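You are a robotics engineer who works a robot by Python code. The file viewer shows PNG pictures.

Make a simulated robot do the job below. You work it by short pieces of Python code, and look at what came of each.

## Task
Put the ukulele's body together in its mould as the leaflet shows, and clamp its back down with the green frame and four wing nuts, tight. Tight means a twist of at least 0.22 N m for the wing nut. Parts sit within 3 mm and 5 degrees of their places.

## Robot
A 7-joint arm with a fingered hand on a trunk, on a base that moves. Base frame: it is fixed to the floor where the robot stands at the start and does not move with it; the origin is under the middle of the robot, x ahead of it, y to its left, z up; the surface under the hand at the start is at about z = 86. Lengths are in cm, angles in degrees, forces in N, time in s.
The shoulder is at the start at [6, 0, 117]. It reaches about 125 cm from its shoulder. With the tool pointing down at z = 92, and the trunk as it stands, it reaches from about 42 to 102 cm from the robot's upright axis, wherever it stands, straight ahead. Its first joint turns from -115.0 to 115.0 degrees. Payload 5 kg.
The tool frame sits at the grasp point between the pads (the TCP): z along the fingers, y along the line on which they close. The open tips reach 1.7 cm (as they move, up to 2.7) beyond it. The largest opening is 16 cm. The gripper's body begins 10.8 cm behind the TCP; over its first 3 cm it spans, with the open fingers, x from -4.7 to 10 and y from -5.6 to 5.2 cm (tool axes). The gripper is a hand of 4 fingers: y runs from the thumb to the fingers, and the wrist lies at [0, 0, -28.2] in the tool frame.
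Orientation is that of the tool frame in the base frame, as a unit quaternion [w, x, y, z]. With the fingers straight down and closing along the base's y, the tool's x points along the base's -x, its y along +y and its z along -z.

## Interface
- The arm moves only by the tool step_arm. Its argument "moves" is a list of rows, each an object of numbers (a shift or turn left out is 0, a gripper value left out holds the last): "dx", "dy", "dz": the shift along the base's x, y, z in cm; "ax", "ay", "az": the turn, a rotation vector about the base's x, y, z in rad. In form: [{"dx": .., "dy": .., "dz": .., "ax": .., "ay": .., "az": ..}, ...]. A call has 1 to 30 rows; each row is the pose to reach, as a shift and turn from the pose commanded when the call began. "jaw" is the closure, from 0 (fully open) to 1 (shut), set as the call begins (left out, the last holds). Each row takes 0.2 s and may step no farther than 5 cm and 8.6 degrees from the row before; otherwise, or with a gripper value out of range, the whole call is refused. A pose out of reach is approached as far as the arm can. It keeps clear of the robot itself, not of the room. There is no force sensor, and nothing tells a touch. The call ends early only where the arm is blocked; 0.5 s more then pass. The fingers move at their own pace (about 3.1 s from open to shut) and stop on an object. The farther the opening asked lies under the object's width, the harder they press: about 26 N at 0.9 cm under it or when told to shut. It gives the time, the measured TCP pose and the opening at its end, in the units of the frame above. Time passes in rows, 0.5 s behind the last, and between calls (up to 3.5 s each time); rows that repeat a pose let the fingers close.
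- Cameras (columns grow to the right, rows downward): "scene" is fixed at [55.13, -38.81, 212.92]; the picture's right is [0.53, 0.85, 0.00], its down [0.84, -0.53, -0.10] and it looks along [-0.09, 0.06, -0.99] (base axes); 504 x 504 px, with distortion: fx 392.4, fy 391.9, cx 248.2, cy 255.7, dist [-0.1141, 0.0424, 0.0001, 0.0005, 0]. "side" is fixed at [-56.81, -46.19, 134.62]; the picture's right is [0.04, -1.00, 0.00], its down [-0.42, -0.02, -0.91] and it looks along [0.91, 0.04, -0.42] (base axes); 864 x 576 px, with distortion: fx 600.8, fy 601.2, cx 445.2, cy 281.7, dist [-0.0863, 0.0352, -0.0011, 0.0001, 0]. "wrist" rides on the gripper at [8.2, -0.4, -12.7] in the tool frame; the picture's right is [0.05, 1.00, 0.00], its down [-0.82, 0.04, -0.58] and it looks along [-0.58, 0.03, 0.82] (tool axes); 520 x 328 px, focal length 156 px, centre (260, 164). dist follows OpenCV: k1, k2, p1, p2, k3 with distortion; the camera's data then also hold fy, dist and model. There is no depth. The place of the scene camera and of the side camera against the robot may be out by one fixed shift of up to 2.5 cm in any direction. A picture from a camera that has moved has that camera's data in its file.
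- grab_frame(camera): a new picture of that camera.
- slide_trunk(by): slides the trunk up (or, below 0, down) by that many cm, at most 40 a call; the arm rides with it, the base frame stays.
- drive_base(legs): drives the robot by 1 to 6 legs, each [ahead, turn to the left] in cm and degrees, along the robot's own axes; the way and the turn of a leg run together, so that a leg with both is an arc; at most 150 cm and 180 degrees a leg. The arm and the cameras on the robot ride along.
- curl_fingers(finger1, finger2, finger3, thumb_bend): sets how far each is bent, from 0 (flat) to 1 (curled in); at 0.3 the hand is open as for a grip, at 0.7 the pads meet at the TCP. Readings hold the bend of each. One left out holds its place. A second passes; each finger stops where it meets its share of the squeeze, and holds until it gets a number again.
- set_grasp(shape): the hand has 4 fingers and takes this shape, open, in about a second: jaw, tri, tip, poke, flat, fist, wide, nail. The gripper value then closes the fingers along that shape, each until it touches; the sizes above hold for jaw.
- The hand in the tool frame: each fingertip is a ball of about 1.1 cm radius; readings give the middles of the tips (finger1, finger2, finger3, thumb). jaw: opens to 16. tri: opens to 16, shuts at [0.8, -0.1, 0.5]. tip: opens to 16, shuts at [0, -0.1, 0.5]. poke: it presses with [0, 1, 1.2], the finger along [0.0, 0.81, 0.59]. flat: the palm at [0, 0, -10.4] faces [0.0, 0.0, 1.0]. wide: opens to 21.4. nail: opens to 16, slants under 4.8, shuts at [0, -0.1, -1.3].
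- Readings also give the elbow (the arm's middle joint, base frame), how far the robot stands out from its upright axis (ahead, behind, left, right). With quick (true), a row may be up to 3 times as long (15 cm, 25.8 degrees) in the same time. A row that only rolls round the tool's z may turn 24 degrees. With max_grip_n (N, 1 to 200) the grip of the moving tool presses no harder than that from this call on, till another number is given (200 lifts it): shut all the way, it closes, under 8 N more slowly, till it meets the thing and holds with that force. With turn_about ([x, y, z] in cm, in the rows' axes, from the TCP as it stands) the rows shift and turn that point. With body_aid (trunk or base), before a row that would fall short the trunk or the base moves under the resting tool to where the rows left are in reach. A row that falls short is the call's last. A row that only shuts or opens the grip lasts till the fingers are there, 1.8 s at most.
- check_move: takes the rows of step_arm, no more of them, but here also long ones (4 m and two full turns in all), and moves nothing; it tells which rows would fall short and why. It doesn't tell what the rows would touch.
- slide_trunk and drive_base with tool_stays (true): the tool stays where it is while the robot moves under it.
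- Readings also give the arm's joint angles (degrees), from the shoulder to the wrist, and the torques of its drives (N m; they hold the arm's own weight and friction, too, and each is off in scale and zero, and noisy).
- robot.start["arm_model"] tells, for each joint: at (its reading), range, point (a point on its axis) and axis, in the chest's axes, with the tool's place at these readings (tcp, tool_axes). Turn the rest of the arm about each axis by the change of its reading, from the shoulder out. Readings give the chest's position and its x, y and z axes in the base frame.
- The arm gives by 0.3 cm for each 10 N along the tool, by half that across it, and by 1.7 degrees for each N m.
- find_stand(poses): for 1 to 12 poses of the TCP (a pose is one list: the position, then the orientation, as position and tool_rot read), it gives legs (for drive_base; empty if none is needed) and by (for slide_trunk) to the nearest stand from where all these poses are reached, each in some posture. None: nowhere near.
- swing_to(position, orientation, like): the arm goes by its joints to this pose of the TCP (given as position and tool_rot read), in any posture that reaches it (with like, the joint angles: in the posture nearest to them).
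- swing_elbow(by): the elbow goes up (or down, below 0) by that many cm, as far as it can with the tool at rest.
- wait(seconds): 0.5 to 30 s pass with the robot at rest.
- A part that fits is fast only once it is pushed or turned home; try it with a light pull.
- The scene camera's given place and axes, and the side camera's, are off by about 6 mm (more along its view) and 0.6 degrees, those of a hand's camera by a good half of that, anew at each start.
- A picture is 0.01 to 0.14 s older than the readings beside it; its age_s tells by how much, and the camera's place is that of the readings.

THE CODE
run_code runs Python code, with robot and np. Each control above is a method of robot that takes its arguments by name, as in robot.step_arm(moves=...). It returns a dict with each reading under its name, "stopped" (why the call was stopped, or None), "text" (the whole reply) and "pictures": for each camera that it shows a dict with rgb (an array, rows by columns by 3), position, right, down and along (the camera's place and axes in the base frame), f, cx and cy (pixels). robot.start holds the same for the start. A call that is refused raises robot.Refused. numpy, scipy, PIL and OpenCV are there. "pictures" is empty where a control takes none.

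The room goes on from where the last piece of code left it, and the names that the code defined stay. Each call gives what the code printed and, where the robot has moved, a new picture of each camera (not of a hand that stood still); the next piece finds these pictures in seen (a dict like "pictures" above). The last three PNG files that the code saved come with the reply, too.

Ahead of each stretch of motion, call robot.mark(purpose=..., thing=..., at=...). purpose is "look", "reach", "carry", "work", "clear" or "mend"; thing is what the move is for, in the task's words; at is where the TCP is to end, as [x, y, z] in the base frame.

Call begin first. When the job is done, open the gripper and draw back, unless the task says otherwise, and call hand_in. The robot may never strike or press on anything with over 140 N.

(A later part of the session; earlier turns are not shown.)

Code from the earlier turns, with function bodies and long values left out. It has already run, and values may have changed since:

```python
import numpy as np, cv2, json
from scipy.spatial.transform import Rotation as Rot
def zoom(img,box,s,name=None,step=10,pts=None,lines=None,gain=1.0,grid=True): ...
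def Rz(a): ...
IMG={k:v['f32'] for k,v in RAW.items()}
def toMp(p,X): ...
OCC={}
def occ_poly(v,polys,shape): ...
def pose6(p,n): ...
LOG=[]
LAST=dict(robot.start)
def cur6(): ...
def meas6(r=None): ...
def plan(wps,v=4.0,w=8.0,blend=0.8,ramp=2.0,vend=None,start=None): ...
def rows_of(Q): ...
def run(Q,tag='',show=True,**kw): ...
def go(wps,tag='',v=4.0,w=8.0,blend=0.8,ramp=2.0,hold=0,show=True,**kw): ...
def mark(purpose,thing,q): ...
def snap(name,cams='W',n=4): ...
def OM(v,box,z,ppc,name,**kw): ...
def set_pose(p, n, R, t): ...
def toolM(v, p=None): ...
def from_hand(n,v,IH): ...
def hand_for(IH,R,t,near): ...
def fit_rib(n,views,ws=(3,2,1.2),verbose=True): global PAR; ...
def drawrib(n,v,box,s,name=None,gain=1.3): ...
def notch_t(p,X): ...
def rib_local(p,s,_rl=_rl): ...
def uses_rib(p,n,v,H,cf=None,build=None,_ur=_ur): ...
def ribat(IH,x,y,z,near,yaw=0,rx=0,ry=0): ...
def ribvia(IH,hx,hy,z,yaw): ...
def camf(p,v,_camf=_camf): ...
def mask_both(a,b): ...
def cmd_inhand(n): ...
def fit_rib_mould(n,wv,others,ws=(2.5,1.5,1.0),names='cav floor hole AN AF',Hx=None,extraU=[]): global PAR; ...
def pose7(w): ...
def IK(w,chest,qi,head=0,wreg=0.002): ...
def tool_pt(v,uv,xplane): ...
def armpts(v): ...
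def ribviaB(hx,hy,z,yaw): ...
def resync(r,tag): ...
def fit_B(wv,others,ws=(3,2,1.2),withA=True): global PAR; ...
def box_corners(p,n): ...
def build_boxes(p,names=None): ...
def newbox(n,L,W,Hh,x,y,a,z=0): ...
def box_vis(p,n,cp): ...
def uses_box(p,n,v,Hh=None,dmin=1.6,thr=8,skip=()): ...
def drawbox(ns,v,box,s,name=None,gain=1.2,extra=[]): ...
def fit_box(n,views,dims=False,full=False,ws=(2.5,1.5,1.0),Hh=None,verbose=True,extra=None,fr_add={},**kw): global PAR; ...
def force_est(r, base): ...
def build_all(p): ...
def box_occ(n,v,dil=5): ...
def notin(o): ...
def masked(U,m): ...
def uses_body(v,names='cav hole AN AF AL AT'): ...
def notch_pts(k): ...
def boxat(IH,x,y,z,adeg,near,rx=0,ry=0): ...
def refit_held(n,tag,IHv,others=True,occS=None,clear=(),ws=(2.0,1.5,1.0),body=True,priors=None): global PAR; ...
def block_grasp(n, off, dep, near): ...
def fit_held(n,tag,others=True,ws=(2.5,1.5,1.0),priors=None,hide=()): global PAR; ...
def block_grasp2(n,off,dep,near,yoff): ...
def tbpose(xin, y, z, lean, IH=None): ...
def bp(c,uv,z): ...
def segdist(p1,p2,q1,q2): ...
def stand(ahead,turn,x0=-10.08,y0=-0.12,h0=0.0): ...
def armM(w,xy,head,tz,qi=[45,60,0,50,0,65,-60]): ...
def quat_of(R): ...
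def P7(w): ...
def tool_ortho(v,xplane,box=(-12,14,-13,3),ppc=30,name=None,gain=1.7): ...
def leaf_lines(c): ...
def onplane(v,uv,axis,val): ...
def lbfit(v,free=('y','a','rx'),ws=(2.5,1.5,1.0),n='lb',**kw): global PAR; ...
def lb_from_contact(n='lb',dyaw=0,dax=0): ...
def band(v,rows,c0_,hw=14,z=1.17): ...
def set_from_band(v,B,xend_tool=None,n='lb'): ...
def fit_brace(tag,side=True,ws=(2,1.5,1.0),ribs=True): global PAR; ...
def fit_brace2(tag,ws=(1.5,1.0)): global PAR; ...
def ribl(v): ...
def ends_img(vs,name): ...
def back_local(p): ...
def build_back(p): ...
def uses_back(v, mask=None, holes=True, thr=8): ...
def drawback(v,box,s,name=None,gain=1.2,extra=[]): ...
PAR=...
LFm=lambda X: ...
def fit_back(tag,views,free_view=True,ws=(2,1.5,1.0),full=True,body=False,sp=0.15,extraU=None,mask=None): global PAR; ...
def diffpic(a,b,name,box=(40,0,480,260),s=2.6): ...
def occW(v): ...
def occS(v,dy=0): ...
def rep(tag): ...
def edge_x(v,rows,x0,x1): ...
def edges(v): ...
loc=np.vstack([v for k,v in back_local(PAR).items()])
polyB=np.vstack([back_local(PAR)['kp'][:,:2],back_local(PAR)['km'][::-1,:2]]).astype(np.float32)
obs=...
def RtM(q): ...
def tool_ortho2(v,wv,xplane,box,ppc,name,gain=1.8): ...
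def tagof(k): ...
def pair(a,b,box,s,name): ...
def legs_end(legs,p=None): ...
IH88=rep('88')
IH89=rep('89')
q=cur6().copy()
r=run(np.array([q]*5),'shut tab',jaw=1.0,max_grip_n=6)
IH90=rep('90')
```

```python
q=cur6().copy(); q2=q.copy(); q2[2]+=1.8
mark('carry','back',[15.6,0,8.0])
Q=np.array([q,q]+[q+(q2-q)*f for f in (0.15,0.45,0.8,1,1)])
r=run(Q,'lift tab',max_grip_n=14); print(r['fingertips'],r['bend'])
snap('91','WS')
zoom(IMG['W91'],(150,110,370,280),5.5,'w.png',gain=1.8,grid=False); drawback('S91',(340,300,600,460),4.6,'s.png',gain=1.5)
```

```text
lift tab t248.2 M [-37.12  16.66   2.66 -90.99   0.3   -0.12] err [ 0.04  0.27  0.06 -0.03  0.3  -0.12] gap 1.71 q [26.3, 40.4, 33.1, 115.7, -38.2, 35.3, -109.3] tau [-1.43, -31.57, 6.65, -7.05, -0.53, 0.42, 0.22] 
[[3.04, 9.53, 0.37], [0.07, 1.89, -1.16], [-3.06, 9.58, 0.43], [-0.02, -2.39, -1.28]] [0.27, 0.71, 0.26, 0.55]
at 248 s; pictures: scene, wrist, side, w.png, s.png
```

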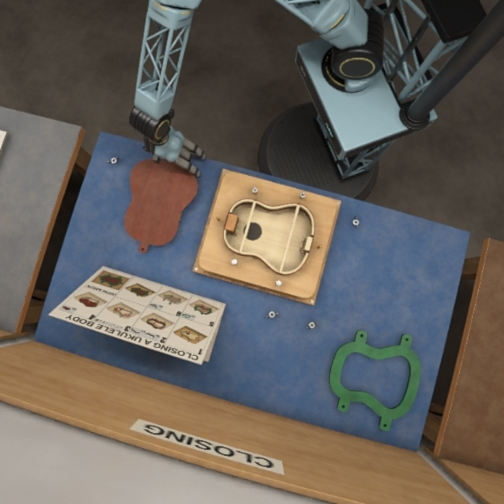

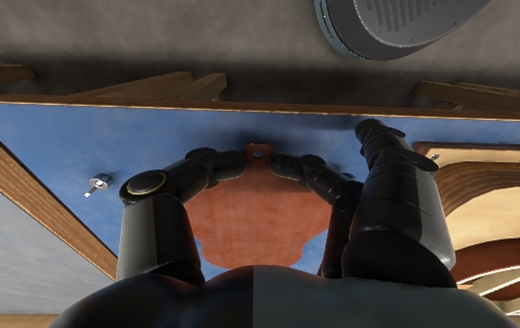

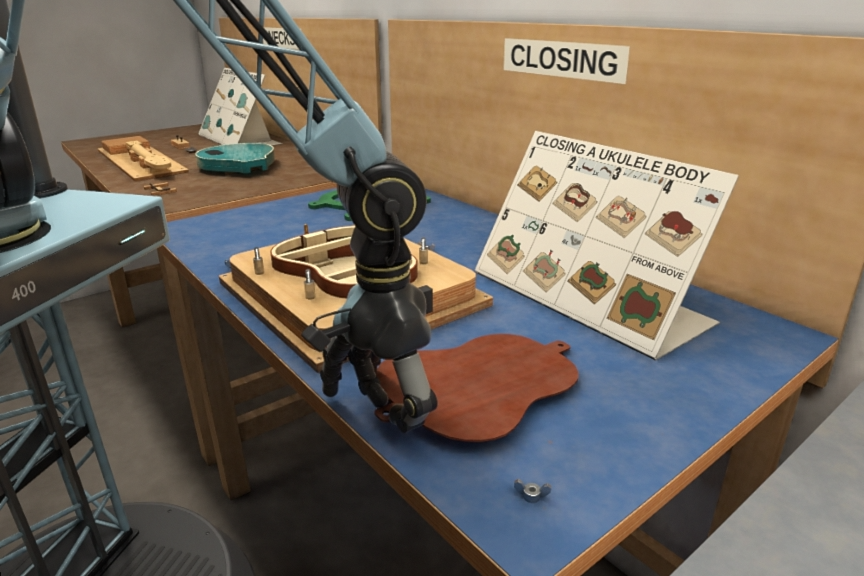

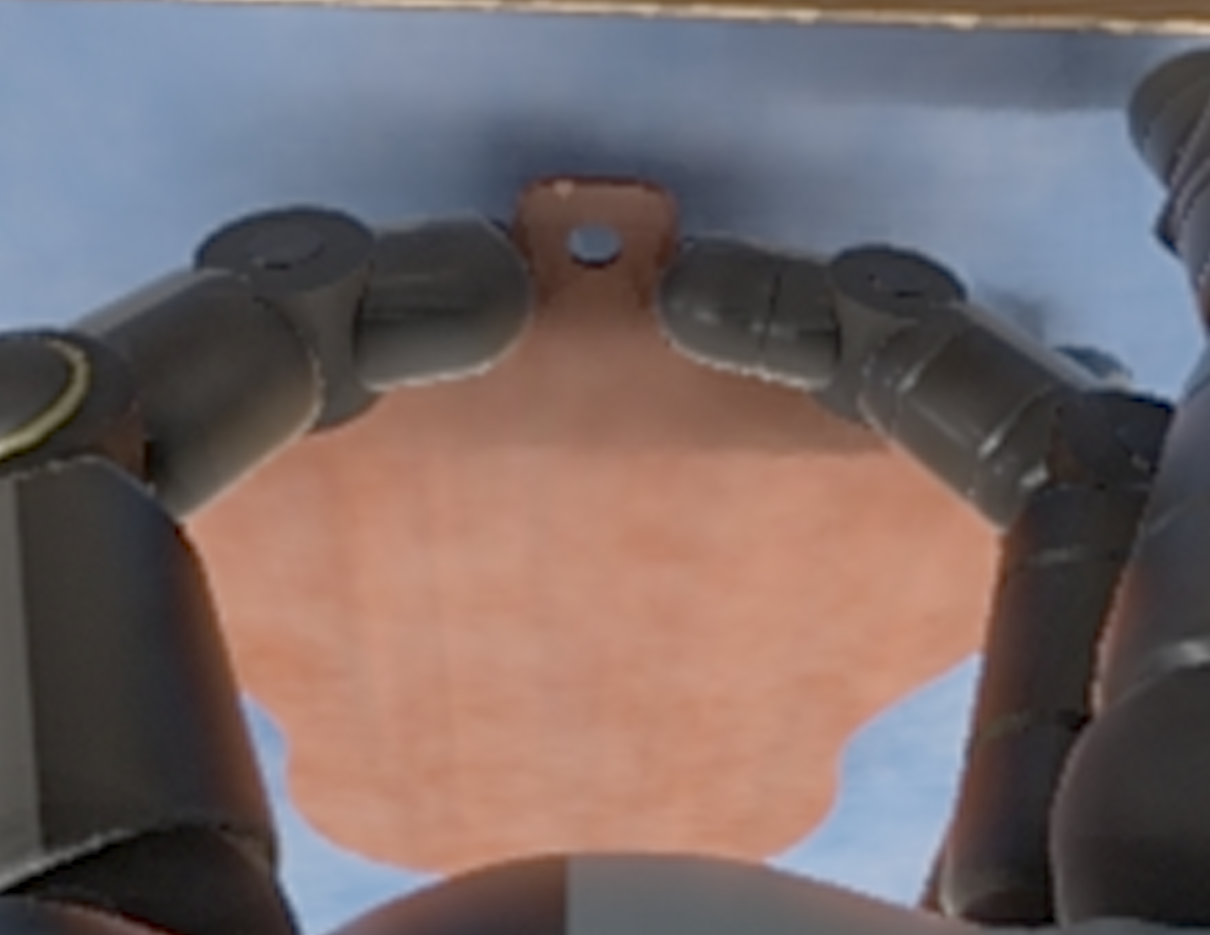

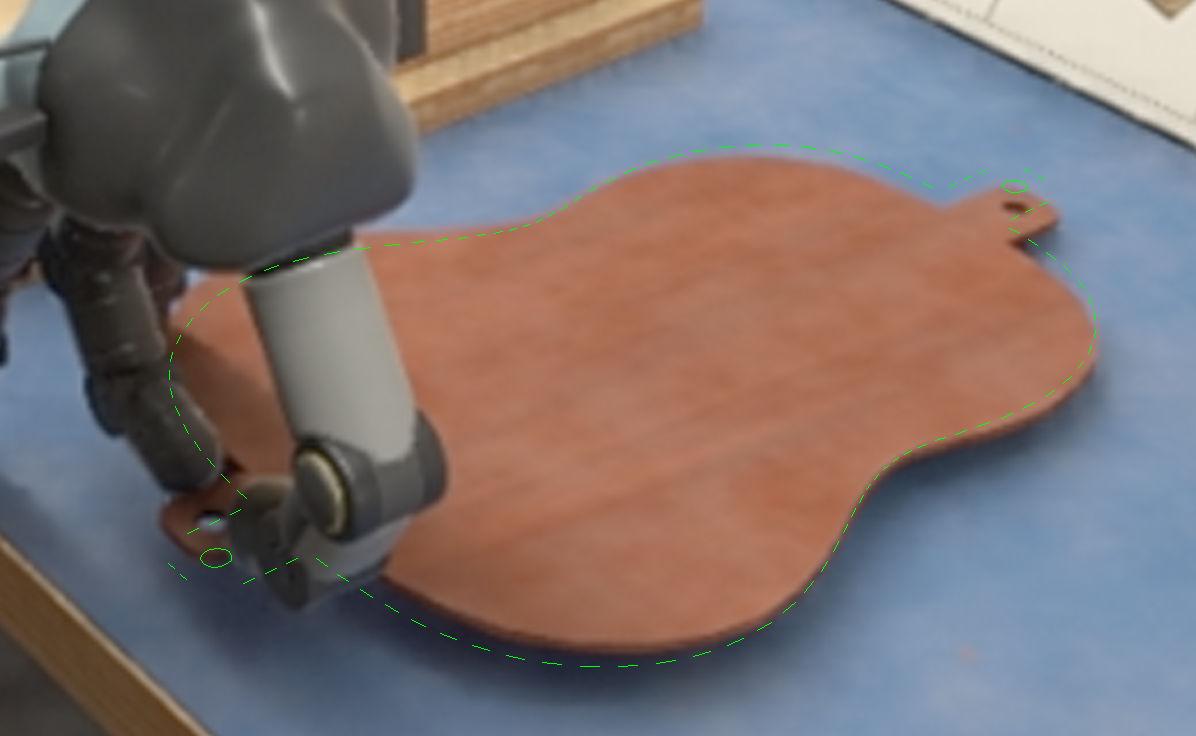

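```python
def setpitch(deg,tabpos):
    PAR['bkry']=np.radians(deg); R,_=pose6(PAR,'bk'); t=np.array(tabpos)-R@[15.6,0,0]; PAR.update(bkx=t[0],bky=t[1],bkz=t[2])
Rt,tt=toolM('W91'); setpitch(-4.2,Rt@[0,-0.14,-0.48]+tt)
OCC['W91']=OCC['W90']; occ_poly('S91',[[(310,300),(440,280),(442,405),(430,428),(405,436),(385,418),(355,402),(312,385)]],IMG['S91'].shape)
m=fit_back('91','WS',ws=(4,3,2,1.5,1)); IH91=rep('91')
def relang(IH): 
    a=IH[0][:,0]; b=IH[0][:,1]; return 'droop %.1f yaw %.1f roll %.1f tab'%(np.degrees(np.arcsin(-a[2])),np.degrees(np.arctan2(a[1],a[0])),np.degrees(np.arcsin(b[2]))),(IH[0]@[15.6,0,0]+IH[1]).round(2)
print(relang(IH90),relang(IH91))
q=cur6().copy(); q2=q.copy(); q2[4]=-8; q2[2]+=0.3
Q=np.array([q+(q2-q)*f for f in (0,0.1,0.35,0.65,0.9,1,1)])
r=run(Q,'tilt up',max_grip_n=20); print(r['fingertips'],r['bend'])
snap('92','WS')
zoom(IMG['W92'],(150,110,370,280),5.5,'w.png',gain=1.8,grid=False); drawback('S92',(340,300,600,460),4.6,'s.png',gain=1.5)
```

```text
{'bkx': (-37.189, 0.048), 'bky': (0.68, 0.054), 'bka': (1.557, 0.001), 'bkz': (1.865, 0.05), 'bkrx': (0.01, 0.001), 'bkry': (-0.063, 0.001), 'W91dx': (0.171, 0.077), 'W91dy': (0.1, 0.043), 'W91dz': (-0.077, 0.066), 'W91rx': (0.0, 0.002), 'W91ry': (-0.001, 0.002), 'W91rz': (0.002, 0.001)}
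91 pose [-37.19   0.68   1.86] yaw 89.23 rx 0.58 ry -3.59 in hand [-15.68  -0.16   0.56]
    tail [-36.97  16.65   2.87] [ 0.29 -0.2  -0.33]
    neck [-37.41 -15.29   0.86] [-31.66  -0.12   1.45]
    thumb side [-45.59  -1.31   1.82] [-17.81  -8.53   0.57]
    f2 [-28.85  -1.53   1.65] [-17.75   8.21   0.79]
    f1 [-28.28   1.46   1.83] [-14.76   8.73   0.63]
    f3 [-28.36  -4.53   1.45] [-20.75   8.75   0.96]
('droop -0.5 yaw -0.1 roll -1.1 tab', array([-0.02, -0.14, -0.48])) ('droop 3.2 yaw -0.1 roll -0.8 tab', array([-0.11, -0.2 , -0.31]))
tilt up t249.9 M [-37.12  16.59   2.92 -91.09  -7.39   0.01] err [ 0.04  0.2   0.02 -0.12  0.61  0.01] gap 1.55 q [32.6, 39.9, 36.6, 119.1, -36.8, 27.6, -112.9] tau [-0.42, -31.44, 7.49, -8.11, -0.56, 0.05, 0.14] 
[[3.04, 9.53, 0.37], [0.08, 1.67, -1.12], [-3.02, 9.52, 0.46], [-0.05, -2.31, -1.44]] [0.27, 0.72, 0.26, 0.55]
at 250 s; pictures: scene, wrist, side, w.png, s.png
```

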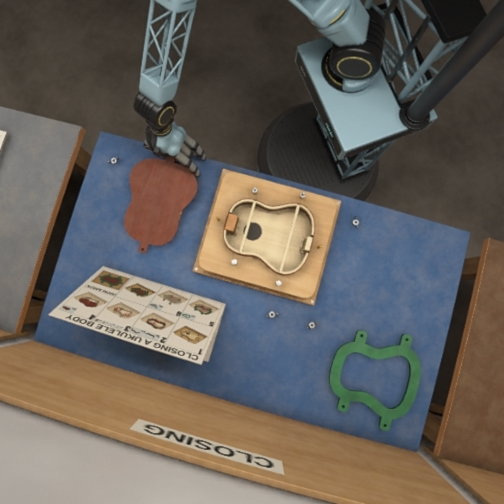

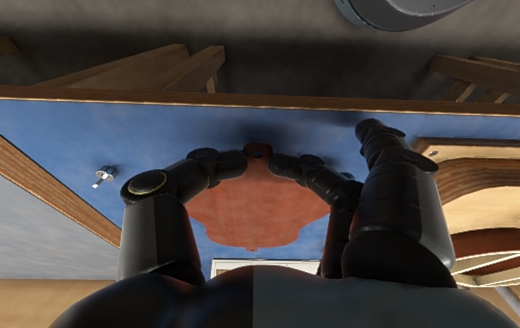

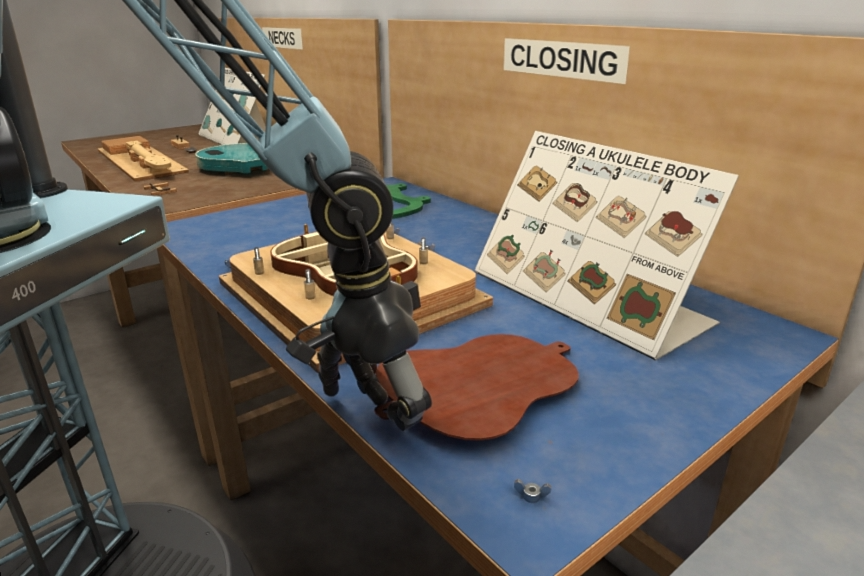

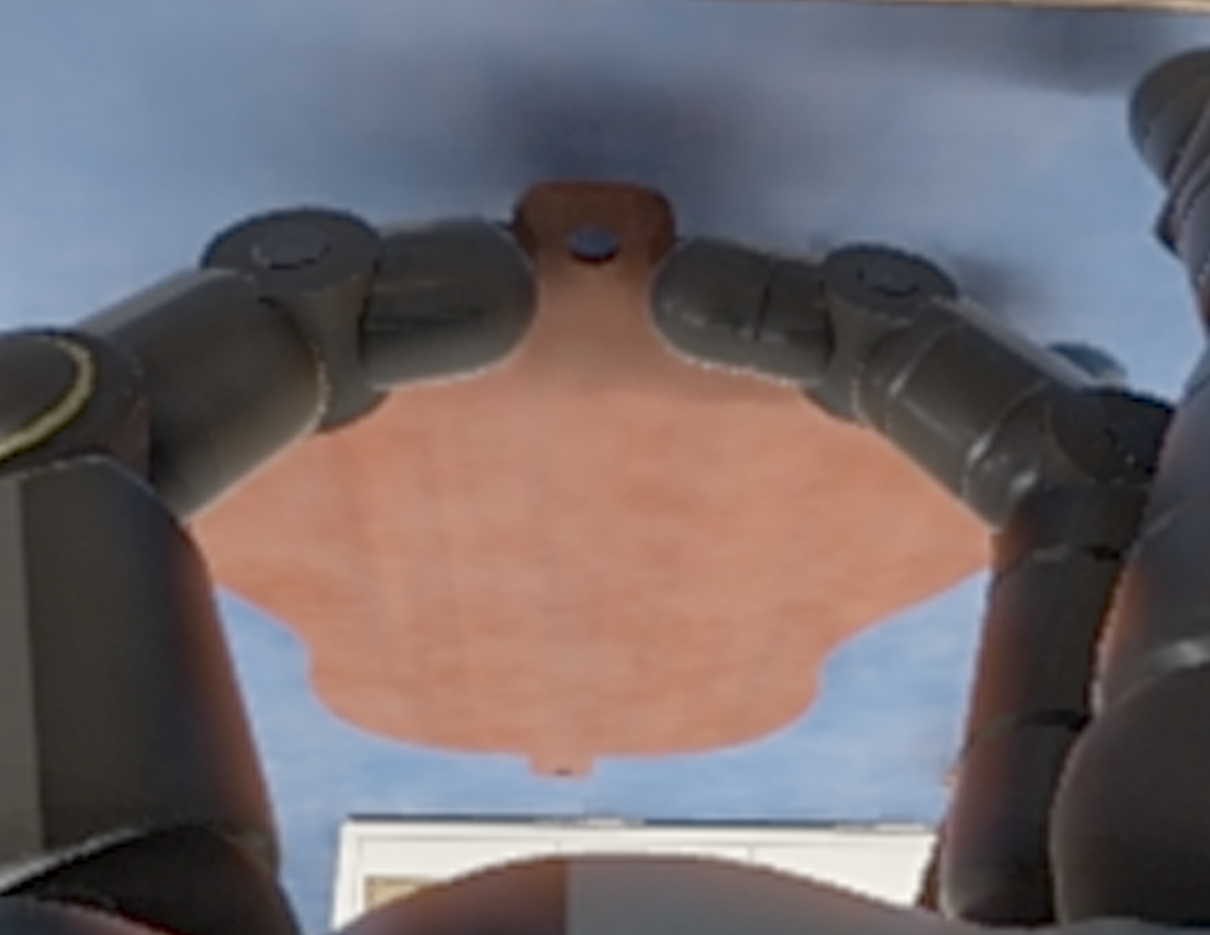

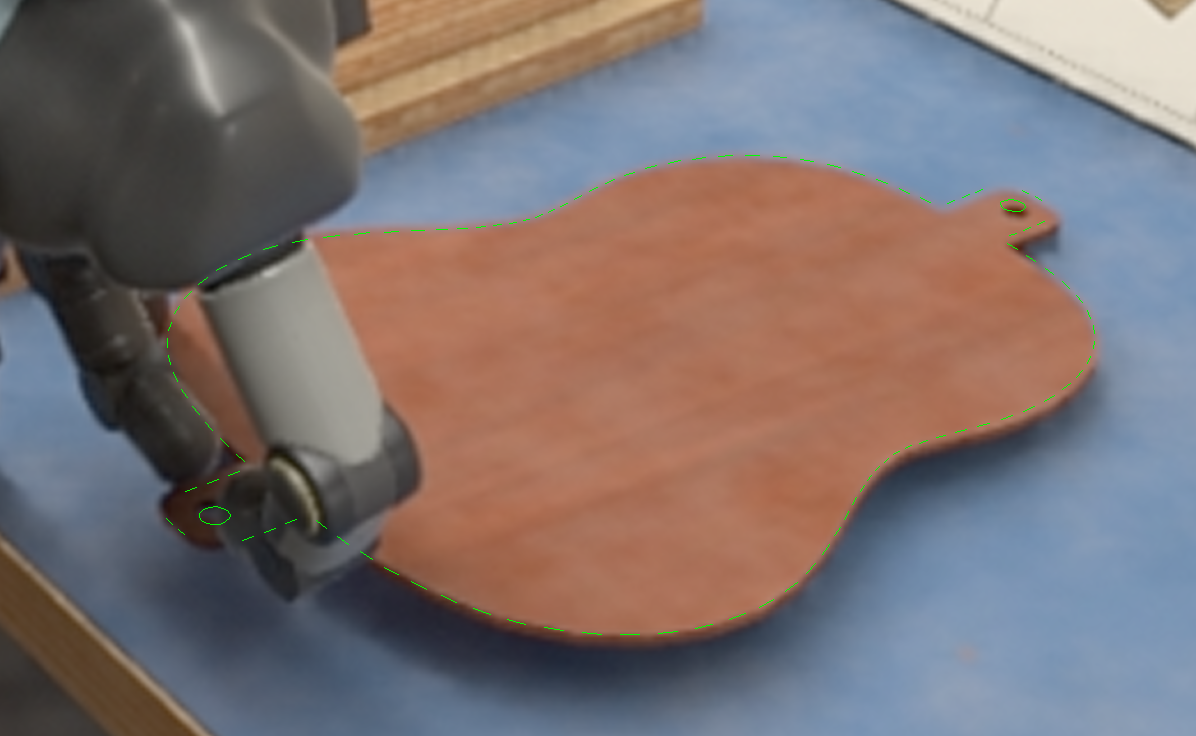

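```python
Rt,tt=toolM('W92'); setpitch(-4.3,Rt@[-0.1,-0.2,-0.33]+tt)
OCC['W92']=OCC['W90']; occ_poly('S92',[[(285,300),(440,280),(436,405),(428,426),(402,434),(382,416),(355,402),(285,385)]],IMG['S92'].shape)
m=fit_back('92','WS',ws=(4,3,2,1.5,1)); IH92=rep('92'); print(relang(IH92))
# underside sample points of the back
gx,gy=np.meshgrid(np.arange(-17.3,17.31,0.2),np.arange(-12,12.01,0.2)); G=np.c_[gx.ravel(),gy.ravel()]
ins=np.array([cv2.pointPolygonTest(polyB,(float(a),float(b)),False)>=0 for a,b in G])|(np.abs(G[:,1])<=1.4)
G=np.c_[G[ins]-[15.6,0],np.full(ins.sum(),-0.25)]
ribmask=np.zeros((400,400),np.uint8); cv2.fillPoly(ribmask,[np.round((polyB+20)*10).astype(np.int32)],1)
def heights(P):
    x,y=P[:,0],P[:,1]; H={}
    H['table']=np.where((y<19.9),0,-50.)
    H['rest']=np.where((x>-39.5)&(x<-29.05)&(y>-7.1)&(y<9),1.2,-50.)
    H['mould']=np.where((abs(x)<18.5)&(abs(y)<16.3),5.77,np.where((abs(x)<20)&(abs(y)<17.5),1.74,-50.))
    i=np.clip(np.round((P[:,:2]+20)*10).astype(int),0,399); H['ribs']=np.where(ribmask[i[:,1],i[:,0]]>0,8.245,-50.)
    H['pinN']=np.where(np.hypot(x+16.02,y)<0.2,9.26,-50.); H['pinT']=np.where(np.hypot(x-16.02,y)<0.3,9.26,-50.)
    H['stud']=np.where(np.min([np.hypot(x-o[0],y-o[1]) for o in obs[:4]],0)<0.9,10.49,-50.)
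    return H
def Rpl(phi,th): return Rz(np.radians(phi))@Rot.from_rotvec([0,-np.radians(th),0]).as_matrix()
def settle(Hp,phi):
    for th in np.arange(-2,60,0.1):
        P=G@Rpl(phi,th).T+Hp; C={k:(P[:,2]-h).min() for k,h in heights(P).items()}
        if min(C.values())<0.0: break
    return th,C,Rpl(phi,th)@[-32.9,0,-0.25]+Hp
print('f3 to edge',min(np.hypot(*(loc[:,:2]-[12.7,9.72]).T)))
R,t=pose6(PAR,'bk'); H0=R@[15.6,0,0]+t; phi0=np.degrees(PAR['bka']); th,C,E=settle(H0,phi0); print(H0.round(2),th,E.round(2),{k:round(v,2) for k,v in C.items() if v<5})
```

```text
{'bkx': (-37.196, 0.054), 'bky': (0.656, 0.062), 'bka': (1.553, 0.001), 'bkz': (1.959, 0.055), 'bkrx': (0.009, 0.001), 'bkry': (-0.077, 0.001), 'W92dx': (0.329, 0.084), 'W92dy': (0.006, 0.04), 'W92dz': (-0.167, 0.069), 'W92rx': (-0.002, 0.001), 'W92ry': (0.0, 0.002), 'W92rz': (0.006, 0.001)}
92 pose [-37.2    0.66   1.96] yaw 89.01 rx 0.53 ry -4.43 in hand [-15.24  -0.2    2.98]
    tail [-36.91  16.61   3.2 ] [ 0.41 -0.12 -0.32]
    neck [-37.48 -15.29   0.72] [-30.9   -0.28   6.28]
    thumb side [-45.6   -1.3    1.87] [-17.28  -8.58   3.32]
    f2 [-28.86  -1.58   1.72] [-17.32   8.16   3.51]
    f1 [-28.28   1.4    1.95] [-14.39   8.7    2.89]
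    f3 [-28.39  -4.58   1.48] [-20.26   8.67   4.13]
('droop 11.9 yaw 0.3 roll -0.6 tab', array([ 0.02, -0.12, -0.23]))
f3 to edge 1.1862942663362588
[-36.92  16.21   3.16] 4.300000000000006 [-37.49 -16.58   0.45] {'table': np.float64(0.45), 'rest': np.float64(-0.03)}
at 250 s; pictures: none, as the robot has not moved
```

```python
TABH=np.array([0.0,-0.15,-0.28])
def hand_at(Hp,phi,p):
    a,b=p*np.sin(np.radians(phi)),-p*np.cos(np.radians(phi)); q=np.array([0,0,0,phi-180,a,b],float); q[:3]=np.array(Hp)-RtM(q)@TABH; return q
def hinge_from_end(E,phi,th,ze): return np.array([E[0],E[1],ze])+Rpl(phi,th)@[32.9,0,0.25]
key=[((-37.1,-11.5),87.5,5.0,0.82,-4),((-36.7,-7.0),84,7.5,1.2,0),((-36.0,-3.4),72,15,1.2,8),((-34.8,-1.2),48,23,1.2,16),((-33.4,-0.2),20,27.0,1.2,20),((-32.6,0),0,27.3,1.2,20.5)]
wps=[hand_at(hinge_from_end(E,ph,th,ze),ph,p) for E,ph,th,ze,p in key]
Q=plan(wps,v=2.2,w=4.5,blend=1.2,ramp=3); print(len(Q))
def simrows(Q,step=1):
    tips=np.array(LAST['fingertips'])
    for q in Q[::step]:
        Rt=RtM(q); Hp=q[:3]+Rt@TABH; phi=np.degrees(np.arctan2(-Rt[0,1]*-1,-Rt[1,1])) ; phi=np.degrees(np.arctan2(Rt[0,1],-Rt[1,1]))
        th,C,E=settle(Hp,phi); p=np.degrees(np.arcsin(Rt[2,0])); T=tips@Rt.T+q[:3]
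        dt=min(np.hypot(np.hypot(*(a[:2]-b[:2])),max(a[2]-b[2],0))-1.1-0.4 for a in T for b in obs)
        print(q.round(1),'phi %.1f th %.1f droop %.1f'%(phi,th,th-p),'end',E.round(1),{k:round(float(v),1) for k,v in C.items() if v<2.5},'tips %.1f zt %.1f'%(dt,T[:,2].min()-1.1))
simrows(Q)
```

```text
29
[-37.   16.7   3.  -91.1  -7.7   0. ] phi 88.9 th 4.3 droop 12.0 end [-37.8 -16.    0.5] {'table': 0.5, 'rest': -0.0} tips 16.3 zt 1.1
[-36.7  17.7   3.1 -91.4  -6.9   0. ] phi 88.6 th 4.6 droop 11.5 end [-37.7 -15.    0.5] {'table': 0.5, 'rest': -0.0} tips 16.8 zt 1.3
[-36.1  19.4   3.5 -92.1  -5.5   0.1] phi 87.9 th 5.0 droop 10.5 end [-37.4 -13.3   0.6] {'table': 0.6, 'rest': -0.0} tips 17.7 zt 1.7
[-35.2  21.3   4.  -93.1  -3.8   0.1] phi 86.9 th 5.6 droop 9.4 end [-37.1 -11.3   0.8] {'table': 0.8, 'rest': -0.0} tips 18.0 zt 2.3
[-34.2  23.1   4.6 -94.5  -2.    0. ] phi 85.5 th 6.6 droop 8.6 end [-36.9  -9.4   0.9] {'table': 0.9, 'rest': -0.0} tips 17.7 zt 3.1
[-32.9  24.6   5.5 -96.5  -0.1  -0.2] phi 83.5 th 7.8 droop 7.9 end [-36.8  -7.8   1.1] {'table': 1.1, 'rest': -0.0} tips 17.1 zt 4.0
[-31.3  25.5   6.5 -99.2   1.9  -0.7] phi 80.8 th 9.4 droop 7.4 end [-36.6  -6.5   1.2] {'table': 1.2, 'rest': -0.0} tips 16.2 zt 4.9
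[ -29.5   26.     7.6 -102.2    3.9   -1.3] phi 77.8 th 11.3 droop 7.3 end [-36.5  -5.5   1.2] {'table': 1.2, 'rest': -0.0} tips 14.9 zt 5.9
[ -27.6   26.2    8.7 -105.4    5.7   -2. ] phi 74.5 th 13.2 droop 7.2 end [-36.3  -4.6   1.2] {'table': 1.2, 'rest': -0.0} tips 13.5 zt 6.9
[ -25.7   26.1    9.6 -109.     7.2   -3. ] phi 71.0 th 15.0 droop 7.2 end [-36.2  -3.9   1.2] {'table': 1.2, 'rest': -0.0, 'mould': 1.2} tips 11.9 zt 7.8
[ -23.8   25.6   10.5 -112.7    8.3   -4.1] phi 67.3 th 16.5 droop 7.3 end [-36.1  -3.5   1.2] {'table': 1.2, 'rest': -0.0, 'mould': 1.4} tips 10.1 zt 8.5
[ -21.9   24.8   11.2 -116.5    9.1   -5.4] phi 63.4 th 17.8 droop 7.2 end [-36.1  -3.2   1.2] {'table': 1.2, 'rest': -0.0, 'mould': 1.5} tips 8.2 zt 9.2
[ -20.1   23.9   11.9 -120.3    9.8   -6.7] phi 59.6 th 19.1 droop 7.3 end [-35.9  -2.8   1.2] {'table': 1.2, 'rest': -0.0, 'mould': 1.7} tips 6.3 zt 9.9
[ -18.3   23.    12.6 -124.1   10.5   -8. ] phi 55.8 th 20.4 droop 7.3 end [-35.7  -2.4   1.2] {'table': 1.2, 'rest': -0.0, 'mould': 1.8} tips 4.5 zt 10.5
[ -16.5   22.    13.2 -128.    11.    -9.3] phi 51.9 th 21.6 droop 7.2 end [-35.4  -1.9   1.2] {'table': 1.2, 'rest': -0.0, 'mould': 1.9} tips 2.9 zt 11.0
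[ -14.8   20.8   13.8 -132.1   11.2  -10.6] phi 47.9 th 22.7 droop 7.3 end [-35.2  -1.6   1.2] {'table': 1.2, 'rest': -0.0, 'mould': 1.9} tips 1.6 zt 11.5
[ -13.2   19.4   14.3 -136.2   10.9  -11.9] phi 43.7 th 23.5 droop 7.3 end [-35.1  -1.4   1.2] {'table': 1.2, 'rest': -0.0, 'mould': 2.0, 'ribs': 1.6} tips 1.4 zt 11.9
[ -11.9   17.7   14.6 -140.4   10.3  -13.1] phi 39.6 th 24.2 droop 7.5 end [-35.1  -1.3   1.2] {'table': 1.2, 'rest': -0.0, 'mould': 2.0, 'ribs': 1.5} tips 2.6 zt 12.3
[ -10.6   16.    14.9 -144.5    9.6  -14.3] phi 35.4 th 24.8 droop 7.5 end [-35.   -1.1   1.2] {'table': 1.2, 'rest': -0.0, 'mould': 2.0, 'ribs': 1.6} tips 4.2 zt 12.6
[  -9.3   14.3   15.3 -148.7    8.9  -15.5] phi 31.2 th 24.6 droop 6.7 end [-34.9  -1.    1.6] {'table': 1.6, 'rest': 0.4, 'mould': 2.4, 'ribs': 1.8, 'pinN': -0.1} tips 4.6 zt 12.9
[  -8.1   12.6   15.6 -152.9    8.1  -16.7] phi 27.1 th 26.0 droop 7.5 end [-34.4  -0.7   1.2] {'table': 1.2, 'rest': -0.0, 'mould': 2.2, 'ribs': 1.7, 'pinN': -0.0} tips 4.7 zt 13.1
[  -6.9   10.8   15.8 -157.     7.2  -17.8] phi 22.9 th 26.5 droop 7.3 end [-34.1  -0.5   1.2] {'table': 1.2, 'rest': -0.0, 'mould': 2.1, 'ribs': 1.9, 'pinN': 0.2} tips 5.3 zt 13.3
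[  -5.9    8.9   16.  -161.2    6.2  -18.6] phi 18.7 th 26.9 droop 7.3 end [-33.8  -0.3   1.2] {'table': 1.2, 'rest': -0.0, 'mould': 2.2, 'ribs': 2.1, 'pinN': 0.4} tips 5.4 zt 13.5
[  -5.2    7.    16.1 -165.4    4.9  -19.2] phi 14.6 th 27.1 droop 7.3 end [-33.6  -0.2   1.2] {'table': 1.2, 'rest': -0.0, 'mould': 2.3, 'ribs': 2.4, 'pinN': 0.6} tips 5.9 zt 13.6
[  -4.7    5.    16.2 -169.6    3.5  -19.6] phi 10.4 th 27.2 droop 7.3 end [-33.5  -0.2   1.2] {'table': 1.2, 'rest': -0.0, 'mould': 2.4, 'pinN': 0.7} tips 6.5 zt 13.6
[  -4.1    2.9   16.2 -173.8    2.1  -20. ] phi 6.2 th 27.3 droop 7.2 end [-33.2  -0.1   1.2] {'table': 1.2, 'rest': -0.0, 'pinN': 0.7} tips 5.0 zt 13.6
[  -3.7    1.2   16.2 -177.2    0.9  -20.3] phi 2.8 th 27.3 droop 7.0 end [-32.9  -0.    1.2] {'table': 1.2, 'rest': -0.0, 'pinN': 0.5} tips 4.0 zt 13.7
[  -3.5    0.2   16.2 -179.3    0.2  -20.4] phi 0.7 th 27.3 droop 6.9 end [-32.7  -0.    1.2] {'table': 1.2, 'rest': -0.0, 'pinN': 0.5} tips 3.5 zt 13.7
[  -3.4   -0.2   16.2 -180.     0.   -20.5] phi 0.0 th 27.3 droop 6.8 end [-32.6  -0.    1.2] {'table': 1.2, 'rest': -0.0, 'pinN': 0.5} tips 3.3 zt 13.7
at 250 s; pictures: none, as the robot has not moved
```

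```python
key=[((-37.1,-11.5),87.5,5.0,0.82,-4),((-36.7,-7.0),84,7.8,1.2,0),((-36.1,-3.6),72,16.5,1.2,9.5)]
wps=[hand_at(hinge_from_end(E,ph,th,ze),ph,p) for E,ph,th,ze,p in key]
Q=plan(wps,v=2.0,w=4.0,blend=1.2,ramp=3); print(len(Q)); simrows(Q,2)
c=robot.check_move(moves=rows_of(Q))['text'].split('\n')[0]; print(c)
if c.startswith('every'):
    mark('carry','back',[15.6,0,8.2])
    r=run(np.vstack([Q,Q[-1:]]),'trail1'); print(r['fingertips'])
    snap('93','WSC')
    def pred(tag):
        Rt,tt=toolM('W'+tag); Hp=tt+Rt@TABH; phi=np.degrees(np.arctan2(Rt[0,1],-Rt[1,1])); th,C,E=settle(Hp,phi)
        set_pose(PAR,'bk',Rpl(phi,th),Hp-Rpl(phi,th)@[15.6,0,0]); print('pred phi %.1f th %.1f'%(phi,th),E.round(2))
    pred('93')
    drawback('W93',(150,110,370,280),5.5,'w.png',gain=1.6); drawback('S93',(240,230,600,480),3.4,'s.png',gain=1.4)
```

```text
13
[-37.1  16.7   2.9 -91.1  -7.8   0. ] phi 88.9 th 4.3 droop 12.1 end [-37.8 -16.1   0.5] {'table': 0.5, 'rest': -0.0} tips 16.2 zt 1.1
[-36.3  18.9   3.4 -91.9  -5.9   0.1] phi 88.1 th 4.9 droop 10.8 end [-37.5 -13.8   0.6] {'table': 0.6, 'rest': -0.0} tips 17.5 zt 1.6
[-34.8  22.2   4.3 -93.6  -2.9   0.1] phi 86.4 th 6.1 droop 9.0 end [-37.  -10.4   0.8] {'table': 0.8, 'rest': -0.0} tips 17.9 zt 2.7
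[-32.8  24.7   5.8 -96.8   0.3  -0.3] phi 83.2 th 8.3 droop 7.9 end [-36.8  -7.5   1.1] {'table': 1.1, 'rest': -0.0} tips 17.1 zt 4.3
[ -29.9   25.8    7.9 -101.6    4.2   -1.4] phi 78.4 th 11.8 droop 7.4 end [-36.5  -5.7   1.2] {'table': 1.2, 'rest': -0.0} tips 15.2 zt 6.2
[ -27.2   26.2    9.8 -106.3    7.7   -2.5] phi 73.7 th 15.3 droop 7.2 end [-36.3  -4.2   1.2] {'table': 1.2, 'rest': -0.0} tips 13.2 zt 7.9
[ -26.2   26.3   10.5 -108.     9.    -2.9] phi 72.0 th 16.5 droop 7.0 end [-36.1  -3.6   1.2] {'table': 1.2, 'rest': -0.0, 'mould': 2.1} tips 12.5 zt 8.5
every row is in reach
trail1 t253.2 M [ -26.22   26.58   10.55 -107.78    9.43   -3.13] err [-0.    0.25  0.04  0.22  0.39 -0.19] gap 1.47 q [29.1, 23.8, 35.3, 130.5, -28.1, 42.0, -97.6] tau [0.14, -23.17, 3.23, -7.49, -0.64, 0.65, 0.12] 
[[3.04, 9.53, 0.37], [0.08, 1.67, -1.12], [-3.02, 9.52, 0.46], [-0.05, -2.31, -1.44]]
pred phi 72.2 th 16.6 [-35.92  -3.53   1.2 ]
at 253 s; pictures: scene, wrist, side, w.png, s.png
```

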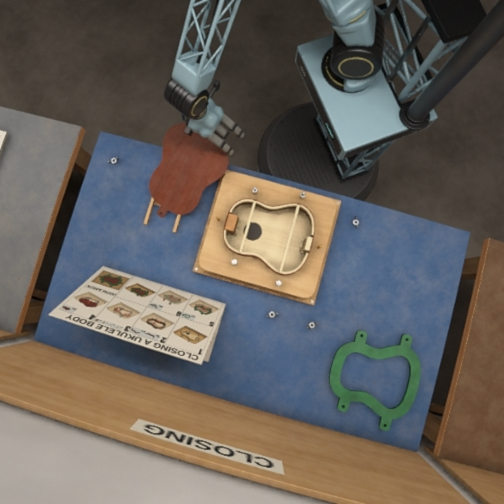

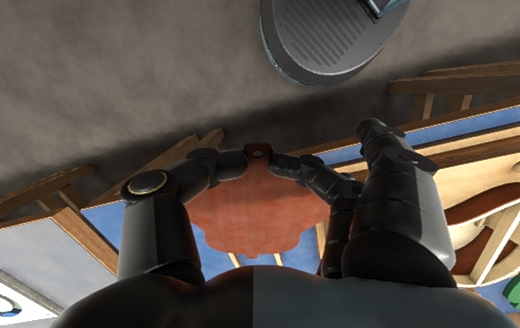

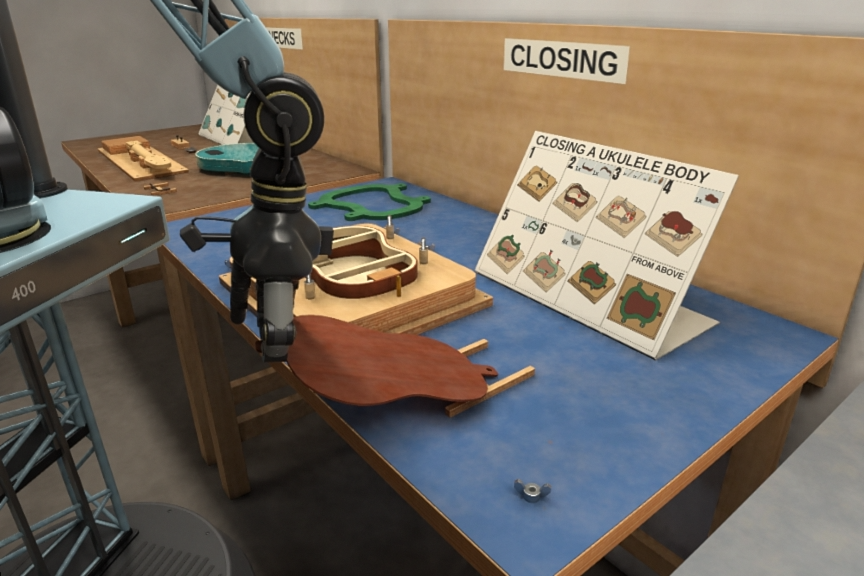

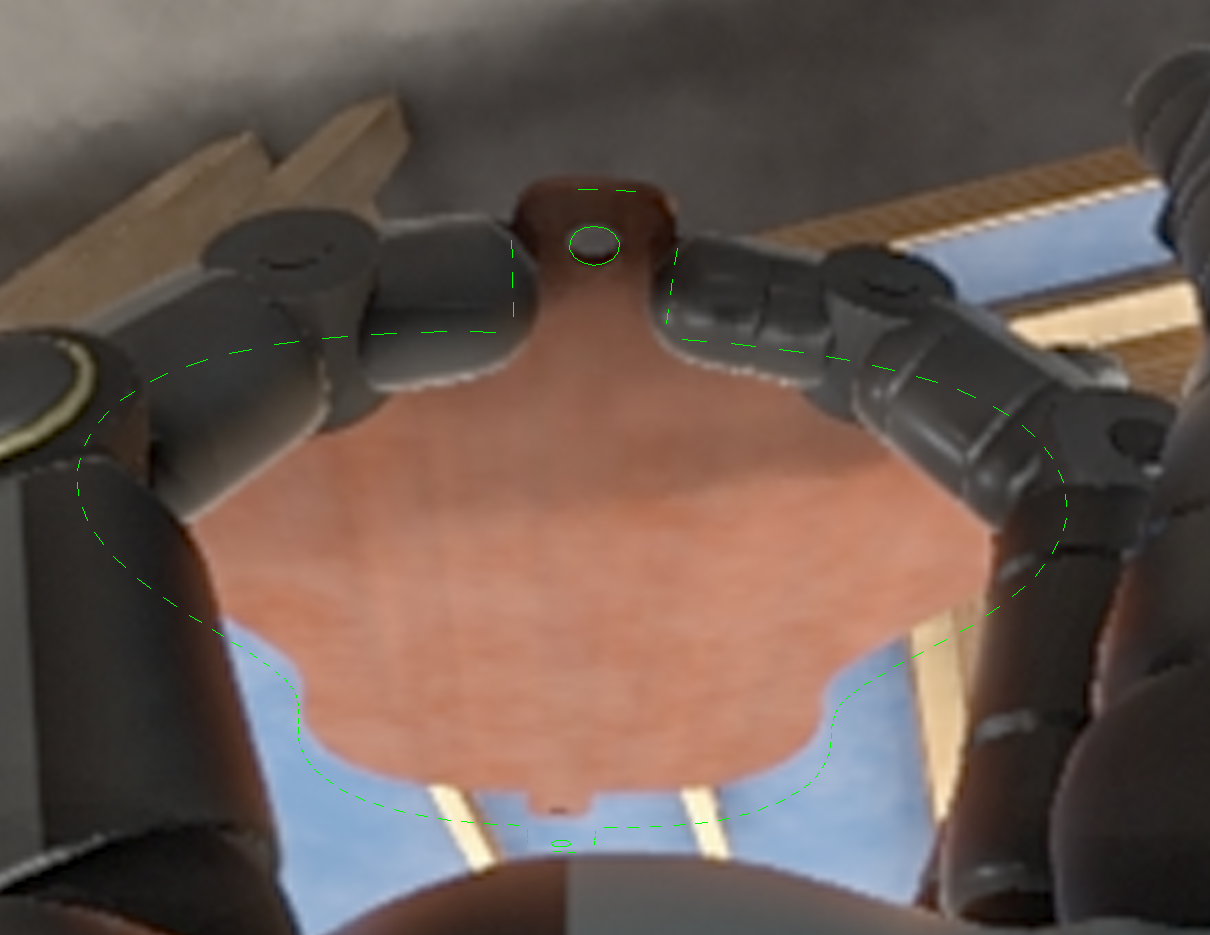

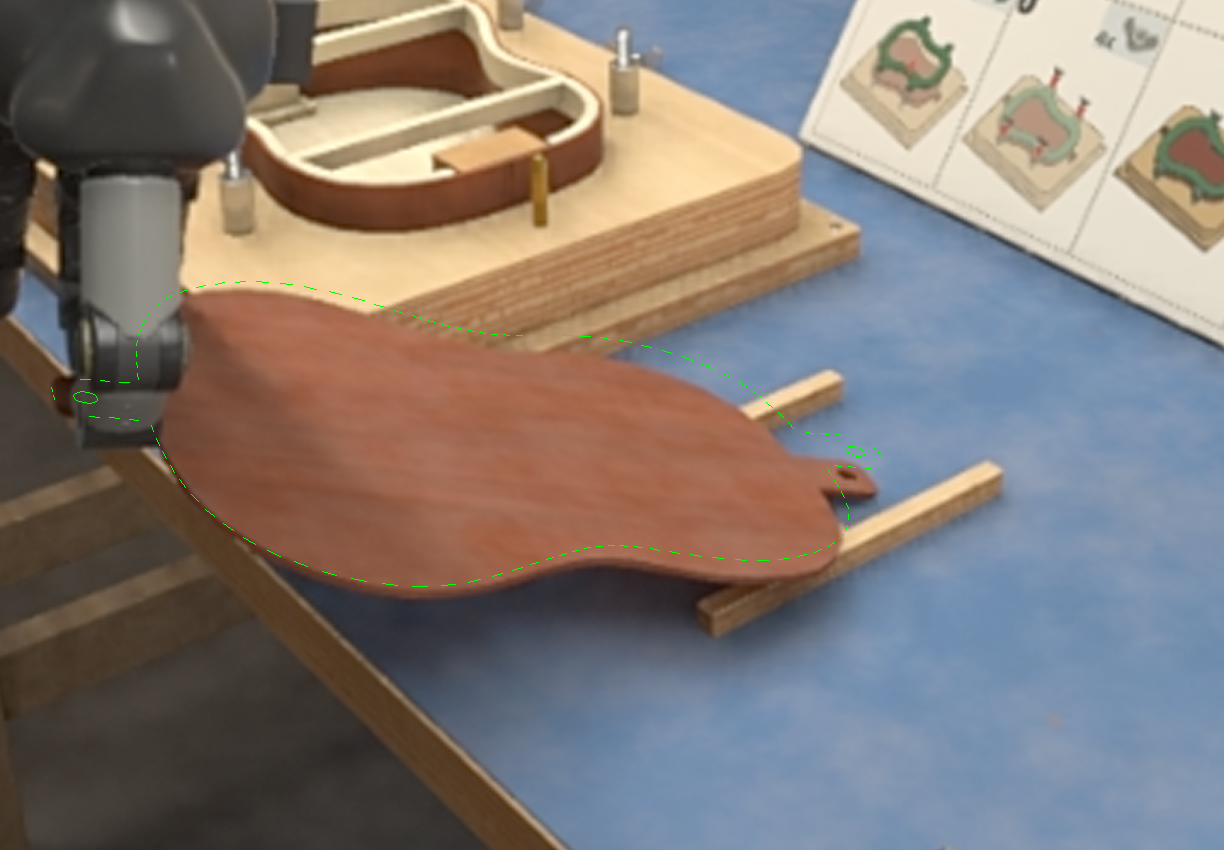

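```python
S2=lambda u,v:(240+(u+0.5)/3.4-0.5,230+(v+0.5)/3.4-0.5)
for nm,uv,z in (('L near top-left',(699,600),1.2),('L near top-right',(714,616),1.2),('L near bottom',(714,636),0),('L far top',(986,461),1.2),('L far top2',(1002,473),1.2),('L far bot',(1001,491),0),('R far top',(830,370),1.2),('R far top2',(844,381),1.2),('R far bot',(843,398),0)):
    print(nm,onplane('S93',S2(*uv),2,z).round(2))
Rt,tt=toolM('W93'); Hp=tt+Rt@TABH; set_pose(PAR,'bk',Rpl(72.2,18.5),Hp-Rpl(72.2,18.5)@[15.6,0,0])
OCC['W93']=OCC['W90']; occ_poly('S93',[[(228,200),(330,200),(298,310),(297,365),(252,365),(228,330)]],IMG['S93'].shape)
m=fit_back('93','WS',ws=(4,3,2,1.5,1)); IH93=rep('93'); print(relang(IH93))
drawback('S93',(240,230,600,480),3.4,'s.png',gain=1.4)
OM('C93',(-48,-16,-14,30),1.2,24,'c.png')
```

```text
L near top-left [-38.88   8.8    1.2 ]
L near top-right [-40.02   8.99   1.2 ]
L near bottom [-39.76   8.77   0.  ]
L far top [-38.96  -6.91   1.2 ]
L far top2 [-40.04  -6.76   1.2 ]
L far bot [-39.76  -7.11   0.  ]
R far top [-29.05  -6.93   1.2 ]
R far top2 [-30.19  -6.76   1.2 ]
R far bot [-29.82  -7.1    0.  ]
{'bkx': (-30.539, 0.058), 'bky': (12.148, 0.044), 'bka': (1.263, 0.002), 'bkz': (5.794, 0.048), 'bkrx': (0.019, 0.001), 'bkry': (-0.33, 0.001), 'W93dx': (0.379, 0.082), 'W93dy': (-0.034, 0.035), 'W93dz': (0.092, 0.061), 'W93rx': (-0.001, 0.001), 'W93ry': (-0.0, 0.002), 'W93rz': (0.005, 0.001)}
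93 pose [-30.54  12.15   5.79] yaw 72.37 rx 1.09 ry -18.93 in hand [-15.38  -0.2    2.26]
    tail [-25.91  26.56  10.98] [ 0.42 -0.12 -0.27]
    neck [-35.17  -2.26   0.6 ] [-31.18  -0.28   4.79]
    thumb side [-39.13  12.77   5.27] [-17.44  -8.58   2.46]
    f2 [-23.16   7.75   4.96] [-17.48   8.16   2.73]
    f1 [-21.79  10.29   5.92] [-14.52   8.7    2.26]
    f3 [-23.53   4.89   3.97] [-20.44   8.67   3.21]
('droop 9.1 yaw 0.3 roll -0.9 tab', array([ 0.02, -0.13, -0.21]))
at 253 s; pictures: s.png, c.png
```

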